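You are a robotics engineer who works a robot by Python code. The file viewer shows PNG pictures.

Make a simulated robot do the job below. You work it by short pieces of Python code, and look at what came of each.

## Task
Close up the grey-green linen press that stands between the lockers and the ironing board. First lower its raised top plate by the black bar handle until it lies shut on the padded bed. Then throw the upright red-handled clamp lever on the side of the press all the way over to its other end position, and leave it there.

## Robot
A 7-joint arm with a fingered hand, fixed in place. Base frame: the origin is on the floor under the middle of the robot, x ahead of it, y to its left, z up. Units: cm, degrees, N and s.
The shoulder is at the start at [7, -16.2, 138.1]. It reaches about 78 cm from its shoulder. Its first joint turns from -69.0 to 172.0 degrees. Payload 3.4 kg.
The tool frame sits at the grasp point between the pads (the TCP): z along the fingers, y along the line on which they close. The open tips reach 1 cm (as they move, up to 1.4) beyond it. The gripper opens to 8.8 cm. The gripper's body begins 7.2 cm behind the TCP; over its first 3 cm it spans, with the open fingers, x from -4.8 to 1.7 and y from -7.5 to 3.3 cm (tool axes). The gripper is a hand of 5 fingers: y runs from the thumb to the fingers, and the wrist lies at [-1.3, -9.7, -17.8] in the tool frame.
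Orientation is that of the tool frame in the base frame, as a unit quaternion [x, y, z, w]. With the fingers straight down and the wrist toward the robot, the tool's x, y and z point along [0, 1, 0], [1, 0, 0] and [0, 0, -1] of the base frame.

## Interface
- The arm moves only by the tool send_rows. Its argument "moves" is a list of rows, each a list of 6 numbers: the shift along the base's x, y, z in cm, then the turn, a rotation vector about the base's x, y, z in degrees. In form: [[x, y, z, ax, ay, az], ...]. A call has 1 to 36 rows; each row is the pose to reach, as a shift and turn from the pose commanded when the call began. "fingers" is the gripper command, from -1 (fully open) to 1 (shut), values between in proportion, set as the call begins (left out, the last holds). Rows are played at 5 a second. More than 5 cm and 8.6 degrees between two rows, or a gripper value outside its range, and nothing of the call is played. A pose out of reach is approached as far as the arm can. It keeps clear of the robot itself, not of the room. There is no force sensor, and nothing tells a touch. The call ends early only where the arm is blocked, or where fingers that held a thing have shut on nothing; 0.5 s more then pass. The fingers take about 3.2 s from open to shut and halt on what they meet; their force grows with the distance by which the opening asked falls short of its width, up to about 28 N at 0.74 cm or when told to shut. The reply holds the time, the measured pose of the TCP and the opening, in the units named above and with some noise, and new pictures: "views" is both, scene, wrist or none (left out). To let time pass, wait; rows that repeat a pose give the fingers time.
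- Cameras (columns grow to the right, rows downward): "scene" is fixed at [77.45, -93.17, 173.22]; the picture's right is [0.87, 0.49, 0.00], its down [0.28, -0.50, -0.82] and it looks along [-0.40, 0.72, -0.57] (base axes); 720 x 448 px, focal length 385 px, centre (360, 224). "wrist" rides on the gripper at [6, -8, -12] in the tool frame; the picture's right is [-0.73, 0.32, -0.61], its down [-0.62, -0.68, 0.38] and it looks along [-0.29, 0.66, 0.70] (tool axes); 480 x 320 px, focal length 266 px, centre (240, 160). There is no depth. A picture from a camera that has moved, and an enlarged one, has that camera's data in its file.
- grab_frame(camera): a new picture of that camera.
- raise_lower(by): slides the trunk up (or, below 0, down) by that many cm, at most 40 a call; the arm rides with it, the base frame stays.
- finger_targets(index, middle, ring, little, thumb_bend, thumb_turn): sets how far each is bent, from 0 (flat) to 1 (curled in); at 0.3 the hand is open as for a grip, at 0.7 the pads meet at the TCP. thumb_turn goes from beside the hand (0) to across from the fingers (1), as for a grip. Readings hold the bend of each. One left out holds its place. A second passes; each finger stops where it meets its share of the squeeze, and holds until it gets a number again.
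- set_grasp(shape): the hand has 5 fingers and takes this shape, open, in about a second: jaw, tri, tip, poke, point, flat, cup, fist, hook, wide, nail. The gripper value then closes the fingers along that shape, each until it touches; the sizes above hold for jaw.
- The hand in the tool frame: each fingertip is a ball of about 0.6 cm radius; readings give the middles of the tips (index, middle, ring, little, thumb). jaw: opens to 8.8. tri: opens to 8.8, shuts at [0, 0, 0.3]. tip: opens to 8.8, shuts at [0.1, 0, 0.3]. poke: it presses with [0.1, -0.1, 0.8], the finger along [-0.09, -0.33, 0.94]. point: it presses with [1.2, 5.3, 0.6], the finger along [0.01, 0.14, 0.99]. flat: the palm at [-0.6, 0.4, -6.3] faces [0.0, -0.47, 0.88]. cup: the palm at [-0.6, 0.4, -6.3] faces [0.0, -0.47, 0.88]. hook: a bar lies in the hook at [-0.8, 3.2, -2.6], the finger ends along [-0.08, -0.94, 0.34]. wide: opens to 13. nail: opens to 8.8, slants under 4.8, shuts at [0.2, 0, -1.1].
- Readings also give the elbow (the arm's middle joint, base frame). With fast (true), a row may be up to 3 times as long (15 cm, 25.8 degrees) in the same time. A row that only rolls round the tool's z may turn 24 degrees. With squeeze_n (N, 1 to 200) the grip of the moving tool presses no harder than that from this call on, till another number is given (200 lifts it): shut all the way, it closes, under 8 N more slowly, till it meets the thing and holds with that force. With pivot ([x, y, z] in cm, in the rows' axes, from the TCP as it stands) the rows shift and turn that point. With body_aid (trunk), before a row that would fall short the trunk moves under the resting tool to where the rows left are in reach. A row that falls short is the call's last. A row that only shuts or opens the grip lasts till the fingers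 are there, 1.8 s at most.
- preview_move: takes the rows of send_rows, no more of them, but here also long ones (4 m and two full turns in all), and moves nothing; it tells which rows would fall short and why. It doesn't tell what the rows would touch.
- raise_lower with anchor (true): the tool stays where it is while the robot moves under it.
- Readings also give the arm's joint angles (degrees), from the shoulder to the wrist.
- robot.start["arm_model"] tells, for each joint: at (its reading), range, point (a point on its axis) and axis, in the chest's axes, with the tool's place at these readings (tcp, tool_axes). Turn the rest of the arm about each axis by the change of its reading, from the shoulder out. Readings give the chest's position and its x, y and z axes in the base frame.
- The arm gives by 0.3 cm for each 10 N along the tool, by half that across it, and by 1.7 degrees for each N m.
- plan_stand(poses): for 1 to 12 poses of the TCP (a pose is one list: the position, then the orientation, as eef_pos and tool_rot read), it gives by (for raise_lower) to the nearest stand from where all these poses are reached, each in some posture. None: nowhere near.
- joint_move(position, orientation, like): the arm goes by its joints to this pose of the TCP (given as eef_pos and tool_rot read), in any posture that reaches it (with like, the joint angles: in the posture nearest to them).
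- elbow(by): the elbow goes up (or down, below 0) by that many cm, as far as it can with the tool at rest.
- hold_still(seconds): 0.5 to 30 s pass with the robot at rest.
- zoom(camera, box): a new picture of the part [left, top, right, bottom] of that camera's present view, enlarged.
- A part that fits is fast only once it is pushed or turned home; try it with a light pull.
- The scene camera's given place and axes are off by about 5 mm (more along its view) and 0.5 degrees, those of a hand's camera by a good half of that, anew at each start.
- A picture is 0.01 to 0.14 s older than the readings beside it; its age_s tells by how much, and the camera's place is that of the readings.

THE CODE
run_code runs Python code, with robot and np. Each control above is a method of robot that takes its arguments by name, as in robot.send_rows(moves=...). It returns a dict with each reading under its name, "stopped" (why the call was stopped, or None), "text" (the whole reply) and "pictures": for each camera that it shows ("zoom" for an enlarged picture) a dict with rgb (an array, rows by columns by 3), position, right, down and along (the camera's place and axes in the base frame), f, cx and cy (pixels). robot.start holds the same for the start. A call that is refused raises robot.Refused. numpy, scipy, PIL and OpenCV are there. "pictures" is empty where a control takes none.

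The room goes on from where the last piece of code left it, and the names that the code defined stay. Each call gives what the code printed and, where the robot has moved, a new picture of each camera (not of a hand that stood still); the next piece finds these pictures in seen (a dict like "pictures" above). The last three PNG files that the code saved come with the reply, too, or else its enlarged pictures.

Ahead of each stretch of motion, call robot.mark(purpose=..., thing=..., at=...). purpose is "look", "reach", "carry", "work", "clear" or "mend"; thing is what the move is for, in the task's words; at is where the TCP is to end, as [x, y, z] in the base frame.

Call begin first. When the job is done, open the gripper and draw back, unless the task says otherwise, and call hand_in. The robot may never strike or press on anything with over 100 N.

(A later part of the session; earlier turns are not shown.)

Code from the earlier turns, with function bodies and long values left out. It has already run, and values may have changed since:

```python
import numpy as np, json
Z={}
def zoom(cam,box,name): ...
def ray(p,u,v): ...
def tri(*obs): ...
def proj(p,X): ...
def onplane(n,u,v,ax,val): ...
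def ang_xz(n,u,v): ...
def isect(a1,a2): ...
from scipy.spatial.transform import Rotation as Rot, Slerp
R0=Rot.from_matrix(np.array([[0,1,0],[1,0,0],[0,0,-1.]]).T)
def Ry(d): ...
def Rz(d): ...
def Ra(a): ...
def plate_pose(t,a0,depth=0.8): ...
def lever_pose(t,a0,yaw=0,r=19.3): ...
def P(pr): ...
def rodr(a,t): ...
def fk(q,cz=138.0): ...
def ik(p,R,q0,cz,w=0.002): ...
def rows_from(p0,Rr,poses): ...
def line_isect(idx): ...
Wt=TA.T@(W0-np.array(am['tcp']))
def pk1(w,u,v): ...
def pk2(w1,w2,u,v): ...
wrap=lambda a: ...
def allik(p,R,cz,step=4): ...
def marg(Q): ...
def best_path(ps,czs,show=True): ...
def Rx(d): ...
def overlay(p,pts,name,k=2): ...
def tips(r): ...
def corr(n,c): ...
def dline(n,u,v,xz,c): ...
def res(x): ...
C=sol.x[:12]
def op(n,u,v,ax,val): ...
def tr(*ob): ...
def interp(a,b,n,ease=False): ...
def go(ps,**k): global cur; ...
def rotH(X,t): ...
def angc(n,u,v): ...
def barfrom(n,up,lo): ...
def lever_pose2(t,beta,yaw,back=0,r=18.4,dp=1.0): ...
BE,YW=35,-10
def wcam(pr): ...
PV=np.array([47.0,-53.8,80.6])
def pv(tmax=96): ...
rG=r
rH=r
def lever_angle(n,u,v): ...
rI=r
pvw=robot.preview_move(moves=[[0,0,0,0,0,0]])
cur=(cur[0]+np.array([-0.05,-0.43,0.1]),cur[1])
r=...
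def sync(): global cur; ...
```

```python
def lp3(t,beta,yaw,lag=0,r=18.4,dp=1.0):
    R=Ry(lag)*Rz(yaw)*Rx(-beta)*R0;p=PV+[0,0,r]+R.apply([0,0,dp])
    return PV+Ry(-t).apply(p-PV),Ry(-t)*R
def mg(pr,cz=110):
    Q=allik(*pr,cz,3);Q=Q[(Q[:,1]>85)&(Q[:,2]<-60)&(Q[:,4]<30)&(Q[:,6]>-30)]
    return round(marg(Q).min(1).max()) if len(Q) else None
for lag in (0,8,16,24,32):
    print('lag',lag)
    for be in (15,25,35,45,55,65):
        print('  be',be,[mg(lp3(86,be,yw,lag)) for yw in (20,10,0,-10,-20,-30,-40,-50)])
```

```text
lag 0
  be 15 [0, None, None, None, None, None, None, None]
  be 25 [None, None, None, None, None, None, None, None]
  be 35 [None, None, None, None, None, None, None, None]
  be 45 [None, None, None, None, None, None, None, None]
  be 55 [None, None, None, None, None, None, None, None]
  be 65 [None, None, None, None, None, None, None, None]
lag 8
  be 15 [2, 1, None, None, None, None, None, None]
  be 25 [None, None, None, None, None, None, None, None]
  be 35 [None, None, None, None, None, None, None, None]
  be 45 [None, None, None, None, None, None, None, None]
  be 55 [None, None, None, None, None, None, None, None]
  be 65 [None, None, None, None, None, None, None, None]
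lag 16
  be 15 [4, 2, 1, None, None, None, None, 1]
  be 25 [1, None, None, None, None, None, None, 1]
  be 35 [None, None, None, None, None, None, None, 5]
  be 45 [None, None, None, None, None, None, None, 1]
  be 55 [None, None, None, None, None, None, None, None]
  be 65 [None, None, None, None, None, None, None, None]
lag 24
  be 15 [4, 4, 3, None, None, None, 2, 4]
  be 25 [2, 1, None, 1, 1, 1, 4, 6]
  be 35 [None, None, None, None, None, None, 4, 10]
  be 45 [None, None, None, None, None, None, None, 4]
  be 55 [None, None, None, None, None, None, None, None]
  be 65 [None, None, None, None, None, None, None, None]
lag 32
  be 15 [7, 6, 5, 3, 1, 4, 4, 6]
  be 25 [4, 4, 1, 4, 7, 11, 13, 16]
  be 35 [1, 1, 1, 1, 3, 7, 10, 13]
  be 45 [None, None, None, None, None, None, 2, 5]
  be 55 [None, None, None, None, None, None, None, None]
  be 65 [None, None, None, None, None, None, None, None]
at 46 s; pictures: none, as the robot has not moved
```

```python
print(robot.preview_move(moves=[[0,0,0.5*i,0,0,0] for i in range(1,37)])['text'])
print(robot.preview_move(moves=[[0,0,0.15*i,0,0,0] for i in range(1,37)])['text'])
print(robot.preview_move(moves=[[0,0,16,0,0,0]])['text'])
def jac(q):
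    a,b,_=fk(q);J=[]
    for i in range(7):
        d=np.zeros(7);d[i]=.01;a2,b2,_=fk(q+d);J.append(np.r_[(a2-a)/100,Rot.from_matrix(b2@b.T).as_rotvec()*.3]/np.radians(.01))
    return np.array(J).T
for q in ([22.5,63.9,-34,92.4,17.3,-65.7,28.8],[80.5,79.3,-72.5,102.9,44,-81.4,21.6],rH['joint angles'],r['joint angles']):
    J=jac(np.array(q));print(np.linalg.svd(J)[1].round(3),np.degrees(np.linalg.pinv(J)@[0,0,.01,0,0,0]).round(1))
for tm in (72,80,86,92):
    print(tm,robot.preview_move(moves=rows_from(*cur,[lever_pose2(t,BE,YW) for t in np.arange(52,tm+1,2)]))['text'].split('\n')[0])
```

```text
every row is in reach
fingertips at the last pose, as now bent (base frame): [[35.9, -54.7, 112.0], [35.1, -55.8, 112.3], [34.2, -56.8, 112.9], [33.0, -57.2, 113.6], [31.8, -54.0, 107.5]]
every row is in reach
fingertips at the last pose, as now bent (base frame): [[35.9, -54.7, 99.4], [35.1, -55.8, 99.7], [34.2, -56.8, 100.3], [33.0, -57.2, 101.0], [31.8, -54.0, 94.9]]
every row is in reach
fingertips at the last pose, as now bent (base frame): [[35.9, -54.7, 110.0], [35.1, -55.8, 110.3], [34.2, -56.8, 110.9], [33.0, -57.2, 111.6], [31.8, -54.0, 105.5]]
[0.85  0.792 0.425 0.172 0.143 0.109] [ 0.5  0.9  0.4  1.2  1.1 -1.1 -0.5]
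[0.808 0.735 0.366 0.21  0.162 0.127] [ 1.1 -0.2  0.7 -0.2  0.7 -1.2 -1.2]
[0.807 0.738 0.397 0.21  0.117 0.095] [ 0.1  2.1  2.2  1.6  0.2  2.1 -1.7]
[0.8   0.729 0.414 0.211 0.113 0.085] [-0.7  1.1  2.6  1.1  1.9  1.2 -1.6]
72 every row is in reach
80 would fall short: row 12, 13, 14, 15 (row 12: joint 2, 3 at its end (1 is at the shoulder); short by 0.9 cm and 3.0 degrees; another posture of the arm reaches the last pose; with body_aid the robot looks for a place from which the rows are in reach)
86 would fall short: row 12, 13, 14, 15, 16, 17, 18 (row 12: joint 2, 3 at its end (1 is at the shoulder); short by 0.9 cm and 3.0 degrees; another posture of the arm reaches the last pose; with body_aid the robot looks for a place from which the rows are in reach)
92 would fall short: row 12, 13, 14, 15, 16, 17, 18, 19, 20, 21 (row 12: joint 2, 3 at its end (1 is at the shoulder); short by 0.9 cm and 3.0 degrees; another posture of the arm reaches the last pose; with body_aid the robot looks for a place from which the rows are in reach)
at 46 s; pictures: scene, wrist
```

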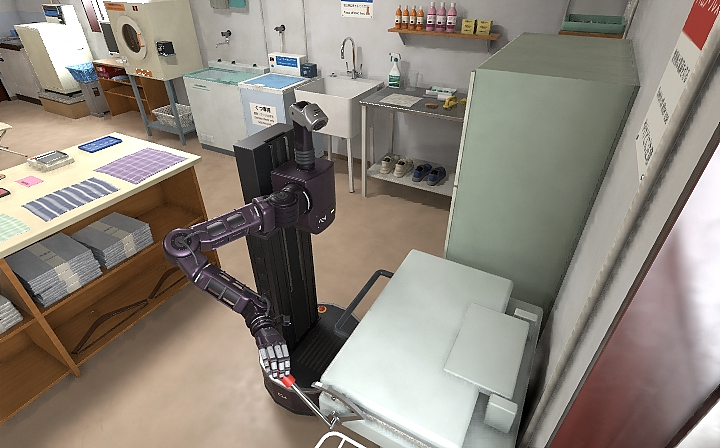

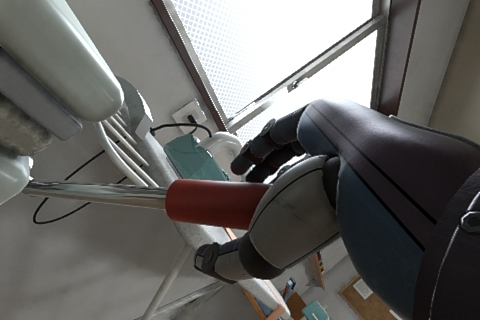

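```python
PV=np.array([47.0,-54.1,80.6])
robot.mark(purpose='work',thing='red-handled clamp lever',at=list(map(float,lever_pose2(82,BE,YW)[0].round(1))))
r=go(interp(cur,lever_pose2(50,BE,YW),5)+[lever_pose2(t,BE,YW) for t in (51,53,55.5,58,60.5,62.5,64.5,66,67.2,68)],fingers=1)
import cv2
def measure(name):
    p=zoom('scene',[240,340,400,448],name);im=p['rgb'].astype(int)
    m=(im[...,0]>170)&(im[...,1]<120)&(im[...,2]<120)&(im[...,0]-im[...,1]>100)
    v,u=np.nonzero(m);q=corr(p,C);X=np.array([onplane(q,a,b,1,-53.6) for a,b in zip(u[::2],v[::2])])
    d=X[:,[0,2]]-[47.37,80.51];rad=np.linalg.norm(d,axis=1);an=np.degrees(np.arctan2(-d[:,0],d[:,1]));k=(rad<15.6)&(rad>12)
    print('lever angle',np.percentile(an[k],[2,98]).mean().round(1))
measure('s23')
```

```text
clock: 51.2
eef_pos: [30.72, -55.19, 87.18]
tool_rot: [0.74, 0.391, 0.217, 0.502]
finger_gap: 0.65
shape: jaw
bend: [0.64, 0.72, 0.71, 0.71, 0.68, 1.0]
fingertips: [[0.12, 1.17, 0.36], [-0.86, 0.17, 0.06], [-2.34, 0.39, 0.03], [-3.61, 0.61, -1.06], [-0.18, -0.1, -0.04]]
joint angles: [126.5, 140.6, -146.1, 110.5, -85.8, -37.9, 134.0]
elbow: [-10.09, -36.95, 94.28]
joints allow a turn about the tool's z of: [10.0, -270.0]
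trunk travel left (down, up): [-58.6, 35.4]
chest position: [-0.1, -0.6, 109.84]
chest axes: [[1.0, 0.0, 0.0008], [0.0, 1.0, 0.0052], [-0.0008, -0.0052, 1.0]]
aim [ 30.66 -54.66  87.09]
s23 1596.0 525.9 -481.2 (448, 720, 3)
lever angle 65.1
at 51 s; pictures: scene, wrist, s23.png
```

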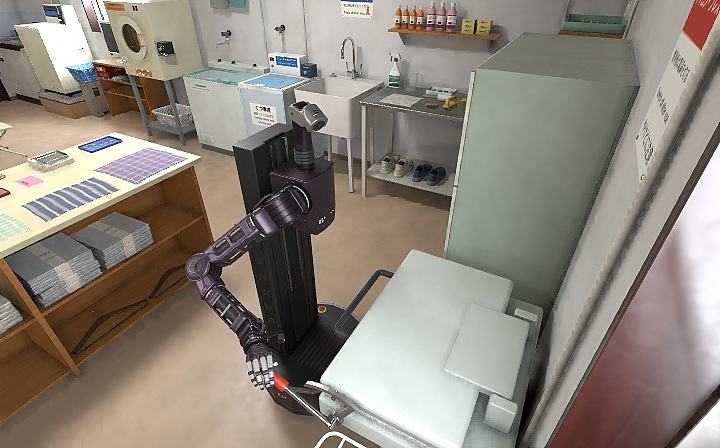

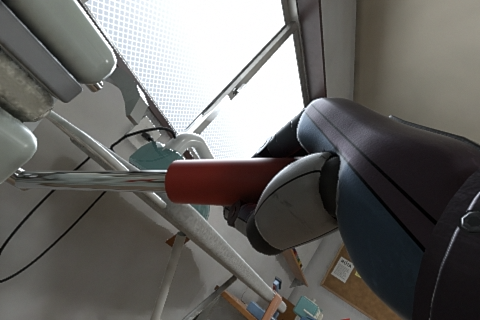

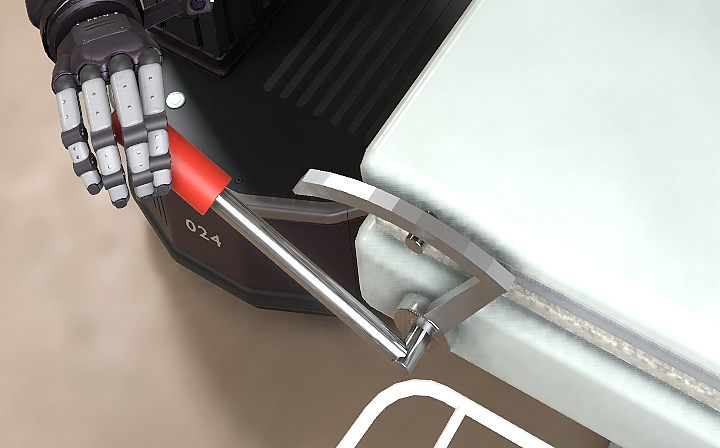

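```python
rJ=r;Z['wJ']=seen['wrist']
r=robot.raise_lower(by=-15,anchor=True);print(r['text'])
sync()
PV[1]=cur[0][1]+0.56;print(PV)
print(robot.preview_move(moves=rows_from(*cur,[lever_pose2(t,BE,YW) for t in np.arange(70,101,2)]))['text'])
measure('s24')
```

```text
clock: 53.9
eef_pos: [30.68, -55.21, 87.15]
tool_rot: [0.741, 0.393, 0.216, 0.501]
finger_gap: 0.68
shape: jaw
bend: [0.64, 0.72, 0.71, 0.71, 0.68, 1.0]
fingertips: [[0.12, 1.17, 0.36], [-0.75, 0.15, 0.08], [-2.34, 0.39, 0.03], [-3.61, 0.61, -1.06], [-0.18, -0.1, -0.04]]
joint angles: [105.9, 135.1, -115.9, 128.8, -46.2, -36.9, 111.0]
elbow: [-12.18, -39.73, 88.22]
trunk travel left (down, up): [-43.6, 50.4]
chest position: [-0.07, -0.45, 95.16]
chest axes: [[1.0, 0.0, 0.0007], [0.0, 1.0, 0.0051], [-0.0007, -0.0051, 1.0]]
cmd shift [ 0.02 -0.04  0.06]
[ 47.         -54.14340464  80.6       ]
would fall short: row 15, 16 (row 15: joint 2, 3 at its end (1 is at the shoulder); short by 0.5 cm and 1.0 degrees; another posture of the arm reaches the last pose; with body_aid the robot looks for a place from which the rows are in reach)
fingertips at the last pose, as now bent (base frame): [[29.8, -55.0, 78.6], [29.3, -55.5, 77.4], [28.4, -56.6, 77.2], [26.7, -57.1, 77.0], [29.5, -54.8, 77.3]]
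s24 1596.0 525.9 -481.2 (448, 720, 3)
lever angle 65.2
at 54 s; pictures: scene, wrist, s24.png
```

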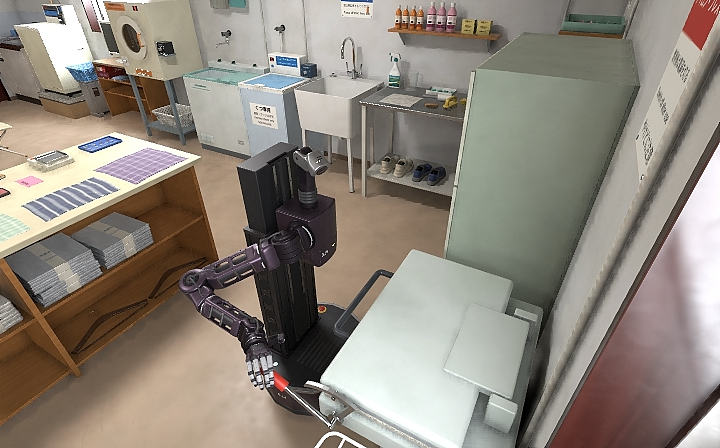

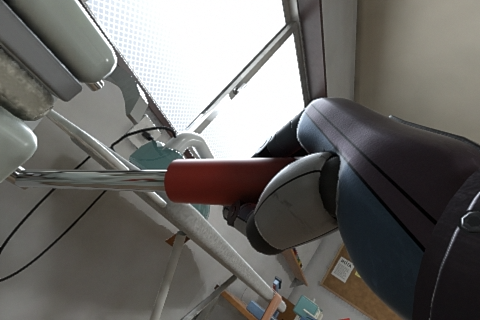

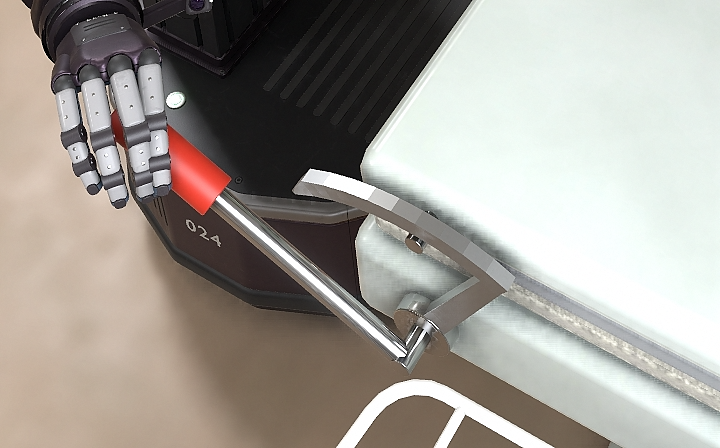

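```python
PV[1]=-54.3
r=go([lever_pose2(t,BE,YW) for t in (69.5,71.5,73.5,75,76)])
measure('s25')
```

```text
clock: 55.4
eef_pos: [29.93, -55.42, 84.91]
tool_rot: [0.724, 0.356, 0.268, 0.527]
finger_gap: 0.68
shape: jaw
bend: [0.64, 0.72, 0.71, 0.71, 0.68, 1.0]
fingertips: [[0.12, 1.17, 0.36], [-0.83, 0.3, 0.09], [-2.34, 0.39, 0.03], [-3.61, 0.61, -1.06], [-0.18, -0.1, -0.04]]
joint angles: [113.7, 138.1, -125.9, 124.9, -65.7, -39.2, 126.7]
elbow: [-12.0, -38.35, 84.87]
joints allow a turn about the tool's z of: [70.0, -170.0]
trunk travel left (down, up): [-43.6, 50.4]
chest position: [-0.2, -0.4, 94.9]
chest axes: [[1.0, -0.0002, 0.0013], [0.0002, 1.0, 0.0046], [-0.0013, -0.0046, 1.0]]
aim [ 29.92 -54.86  84.76]
s25 1596.0 525.9 -481.2 (448, 720, 3)
lever angle 72.2
at 55 s; pictures: scene, wrist, s25.png
```

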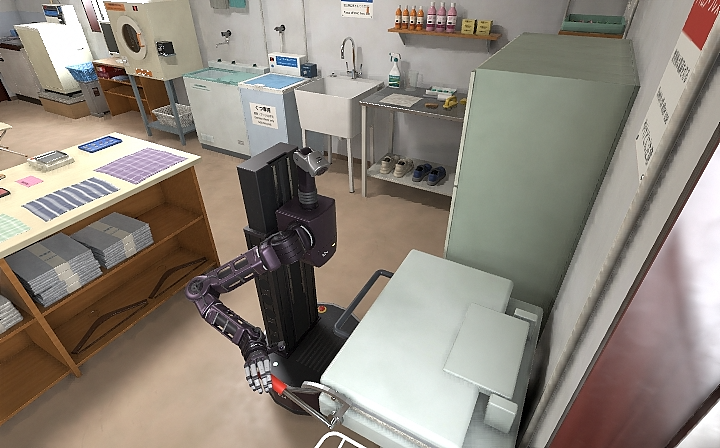

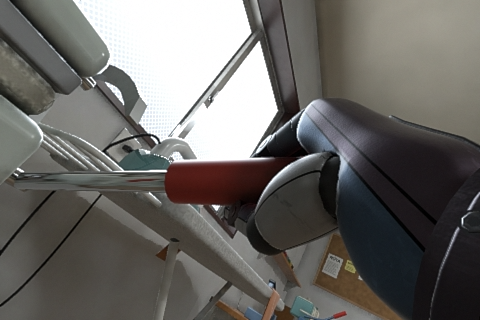

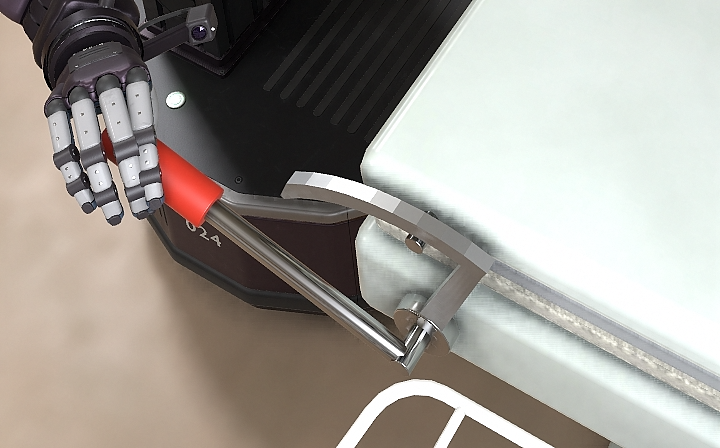

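```python
r=go([lever_pose2(t,BE,YW) for t in (77.5,79.5,81.5,83,84)])
measure('s26')
```

```text
clock: 56.7
eef_pos: [29.47, -55.31, 82.53]
tool_rot: [0.704, 0.317, 0.316, 0.551]
finger_gap: 0.68
shape: jaw
bend: [0.64, 0.72, 0.71, 0.71, 0.68, 1.0]
fingertips: [[0.12, 1.17, 0.36], [-0.83, 0.3, 0.09], [-2.34, 0.39, 0.03], [-3.61, 0.61, -1.06], [-0.18, -0.1, -0.04]]
joint angles: [115.9, 136.2, -136.5, 119.1, -80.6, -51.5, 142.0]
elbow: [-10.84, -38.91, 83.63]
joints allow a turn about the tool's z of: [80.0, -260.0]
trunk travel left (down, up): [-43.6, 50.4]
chest position: [-0.2, -0.41, 94.92]
chest axes: [[1.0, -0.0004, 0.0014], [0.0004, 1.0, 0.0047], [-0.0014, -0.0047, 1.0]]
aim [ 29.51 -54.86  82.34]
s26 1596.0 525.9 -481.2 (448, 720, 3)
lever angle 79.3
at 57 s; pictures: scene, wrist, s26.png
```

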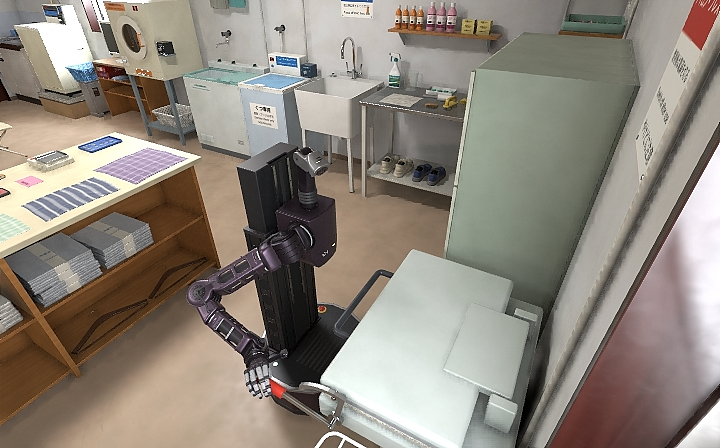

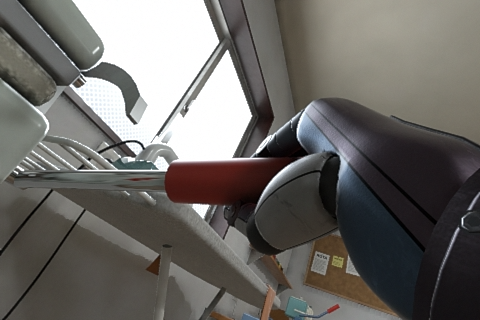

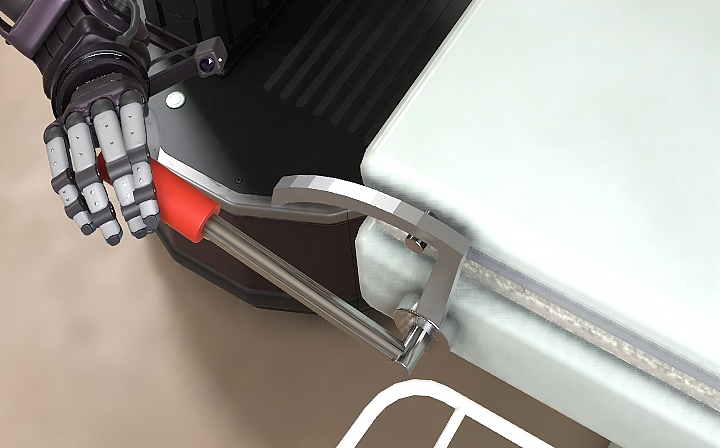

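```python
r=go([lever_pose2(t,BE,YW) for t in (85.5,87.3,89,90)])
measure('s27')
```

```text
clock: 58.2
eef_pos: [29.54, -55.59, 82.22]
tool_rot: [0.694, 0.299, 0.34, 0.56]
finger_gap: 0.68
shape: jaw
bend: [0.66, 0.71, 0.72, 0.71, 0.69, 1.0]
fingertips: [[0.18, 1.1, 0.14], [-0.85, 0.48, 0.29], [-2.21, 0.03, -0.23], [-3.61, 0.61, -1.06], [-0.23, 0.05, -0.25]]
joint angles: [118.5, 135.8, -138.9, 116.5, -83.7, -53.9, 146.5]
elbow: [-10.17, -38.9, 83.09]
joints allow a turn about the tool's z of: [90.0, -240.0]
trunk travel left (down, up): [-43.6, 50.4]
chest position: [-0.13, -0.23, 94.77]
chest axes: [[1.0, 0.0002, 0.0017], [-0.0002, 1.0, 0.0023], [-0.0017, -0.0023, 1.0]]
stopped in row 4: the arm was blocked; the commanded pose is now the measured one
aim [ 29.42 -54.86  80.5 ]
s27 1596.0 525.9 -481.2 (448, 720, 3)
lever angle 80.0
at 58 s; pictures: scene, wrist, s27.png
```

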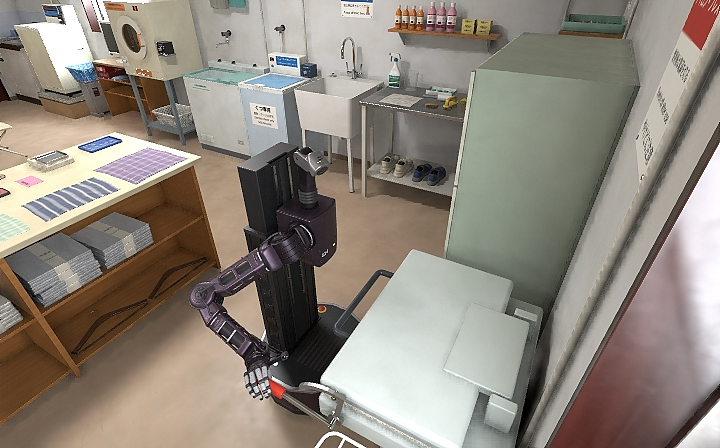

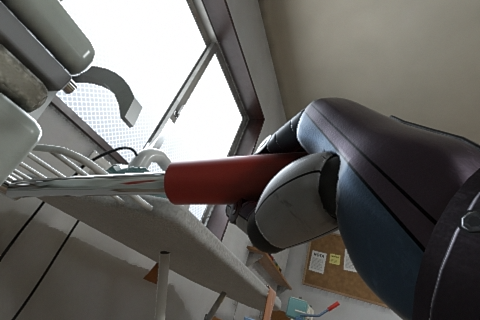

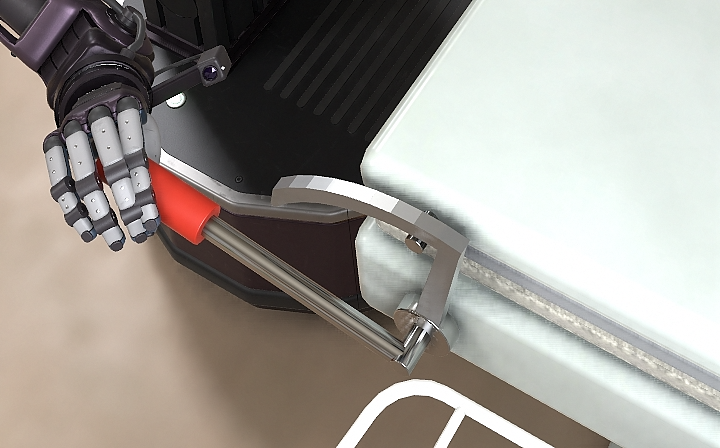

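```python
cur=(np.array(r['eef_pos']),Rot.from_quat(r['tool_rot']));sync()
relp=lever_pose2(82,BE,YW)
out=(relp[0]+np.array([-13.,2.5,2.5]),lever_pose2(74,BE,YW)[1])
relrows=[cur]*3+interp(cur,relp,4)
outrows=interp(relp,out,10,True)
print(relp[0],out[0],out[0]+out[1].apply(Wt))
print(robot.preview_move(moves=rows_from(*cur,relrows+outrows))['text'])
ax=Ry(-80).apply([0,0,1]);P0=np.array([47.0,-53.8,80.6])
def dh(X):
    a=np.clip((X-P0)@ax,0,22);return np.linalg.norm(X-P0-a*ax)
for p_,R_ in [relp]+outrows: print([round(dh(p_+R_.apply(f)),1) for f in ([0,-4.2,.2],[0,-3.6,-2],[.5,4.1,.3],[-2.3,4.1,0])])
p=zoom('scene',[300,375,375,440],'s28')
```

```text
cmd shift [ 0.08  0.16 -0.23]
[ 29.57638594 -54.86486252  82.94814993] [ 16.57638594 -52.36486252  85.44814993] [ -0.31588297 -41.65676915  82.02143342]
every row is in reach
fingertips at the last pose, as now bent (base frame): [[17.1, -52.5, 86.4], [16.4, -53.2, 85.9], [15.1, -54.0, 85.5], [13.8, -54.8, 86.4], [16.3, -52.4, 85.6]]
[np.float64(4.9), np.float64(4.2), np.float64(3.7), np.float64(4.7)]
[np.float64(4.9), np.float64(4.2), np.float64(3.7), np.float64(4.6)]
[np.float64(4.8), np.float64(4.2), np.float64(3.6), np.float64(4.5)]
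[np.float64(4.8), np.float64(4.2), np.float64(3.6), np.float64(4.3)]
[np.float64(4.8), np.float64(4.7), np.float64(3.5), np.float64(4.4)]
[np.float64(5.3), np.float64(5.9), np.float64(3.8), np.float64(5.2)]
[np.float64(6.4), np.float64(7.5), np.float64(4.8), np.float64(6.5)]
[np.float64(7.8), np.float64(9.1), np.float64(6.2), np.float64(7.9)]
[np.float64(9.1), np.float64(10.5), np.float64(7.4), np.float64(9.1)]
[np.float64(10.1), np.float64(11.5), np.float64(8.3), np.float64(10.0)]
[np.float64(10.4), np.float64(11.8), np.float64(8.6), np.float64(10.3)]
s28 2651.9 515.1 -1040.7 (448, 720, 3)
at 58 s; pictures: scene, wrist, s28.png
```

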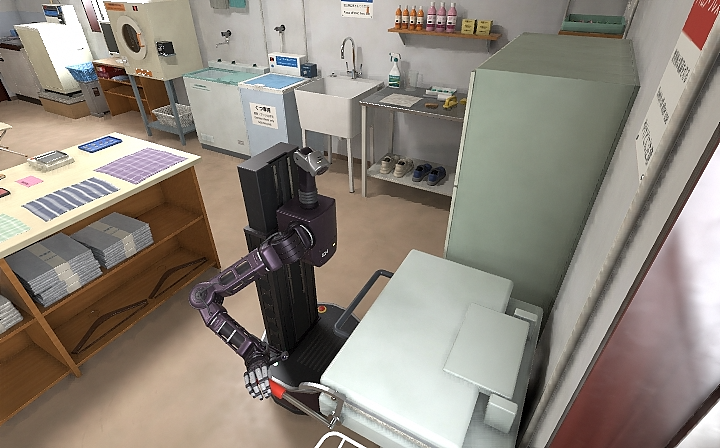

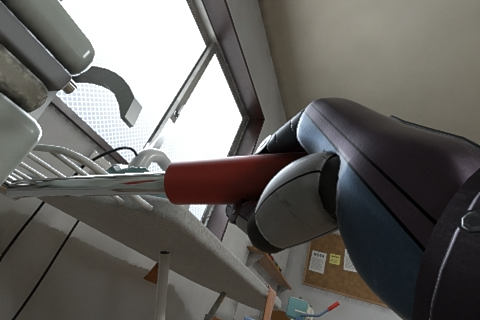

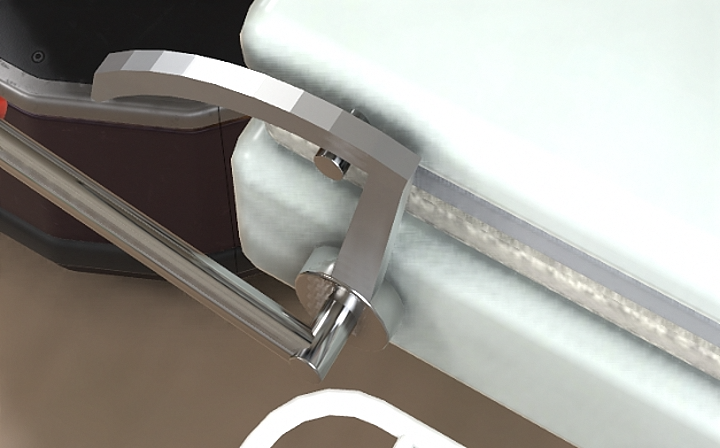

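```python
robot.mark(purpose='clear',thing='red-handled clamp lever',at=list(map(float,out[0].round(1))))
r=go(relrows+outrows,fingers=-1)
measure('s29')
p=zoom('scene',[300,375,375,440],'s30')
print('diff vs at stop',np.abs(p['rgb'].astype(int)-Z['s28']['rgb']).mean())
p=zoom('scene',[250,230,560,448],'s31')
```

```text
clock: 63.7
eef_pos: [16.57, -52.31, 85.35]
tool_rot: [0.719, 0.371, 0.265, 0.525]
finger_gap: 8.13
shape: jaw
bend: [0.31, 0.3, 0.3, 0.31, 0.35, 0.97]
fingertips: [[0.53, 4.79, 0.3], [-0.91, 4.92, 0.27], [-2.32, 4.98, 0.03], [-3.66, 4.84, -1.62], [0.04, -5.05, 0.1]]
joint angles: [71.5, 146.5, -127.0, 130.0, -88.1, -67.8, 162.3]
elbow: [-16.88, -35.28, 101.22]
joints allow a turn about the tool's z of: [40.0, -140.0]
trunk travel left (down, up): [-43.6, 50.4]
chest position: [-0.17, -0.32, 94.88]
chest axes: [[1.0, 0.0, 0.0013], [0.0, 1.0, 0.0022], [-0.0013, -0.0022, 1.0]]
aim [ 16.58 -52.36  85.45]
s29 1596.0 525.9 -481.2 (448, 720, 3)
lever angle 80.0
s30 2651.9 515.1 -1040.7 (448, 720, 3)
diff vs at stop 1.3414610201719577
s31 790.7 267.5 -12.3 (448, 720, 3)
at 66 s; pictures: scene, wrist, s29.png, s30.png, s31.png
```

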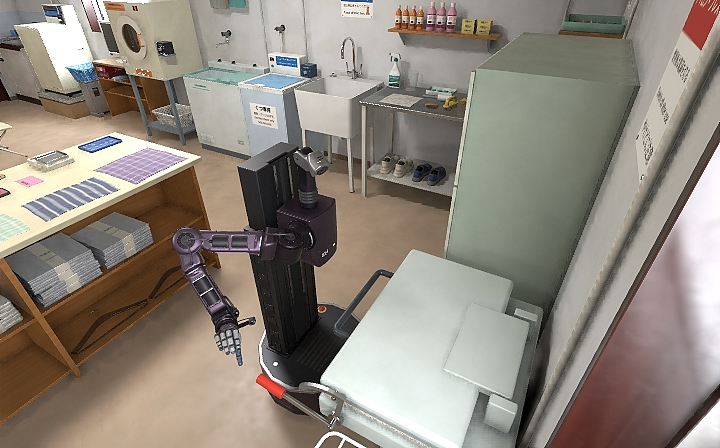

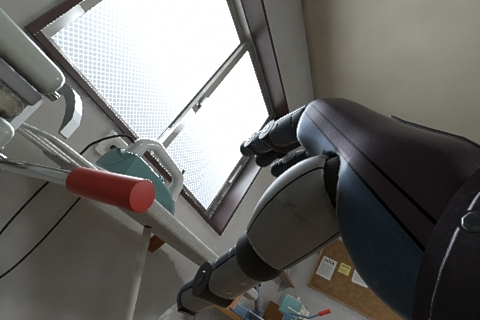

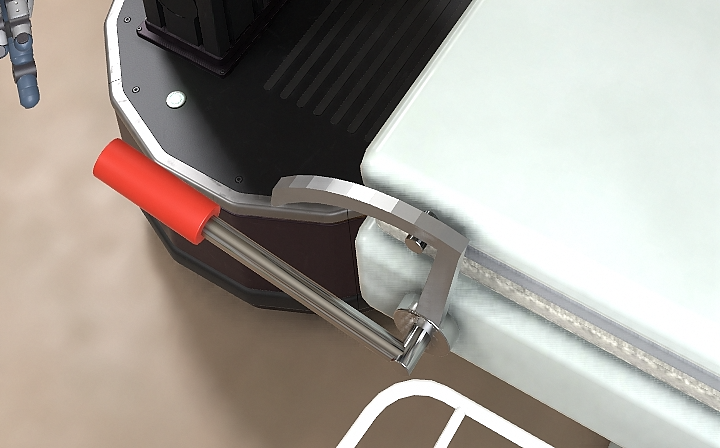

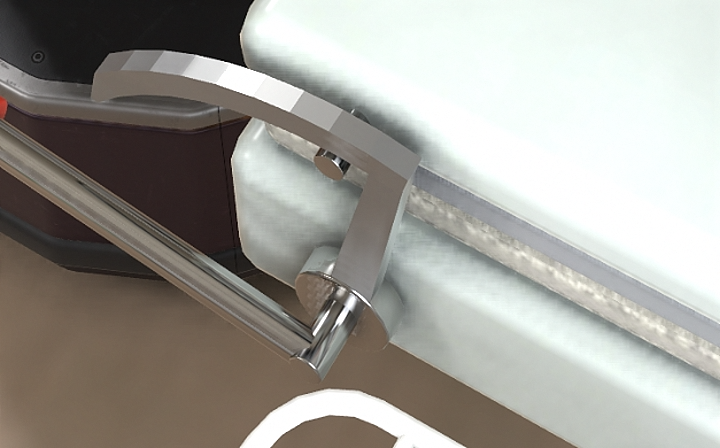

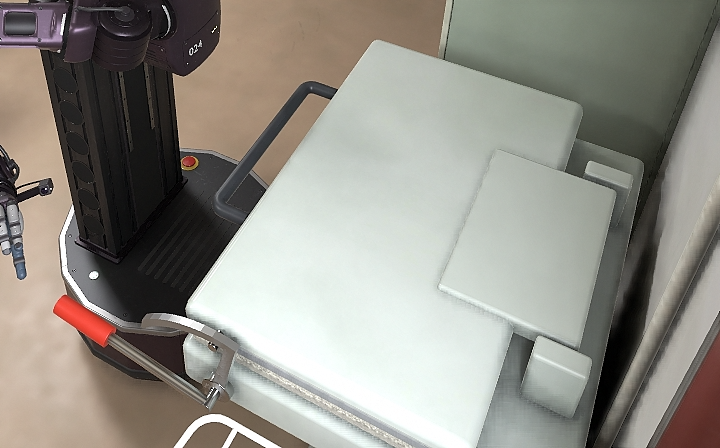

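Request:
hand_in()

```text
Handed in.
```

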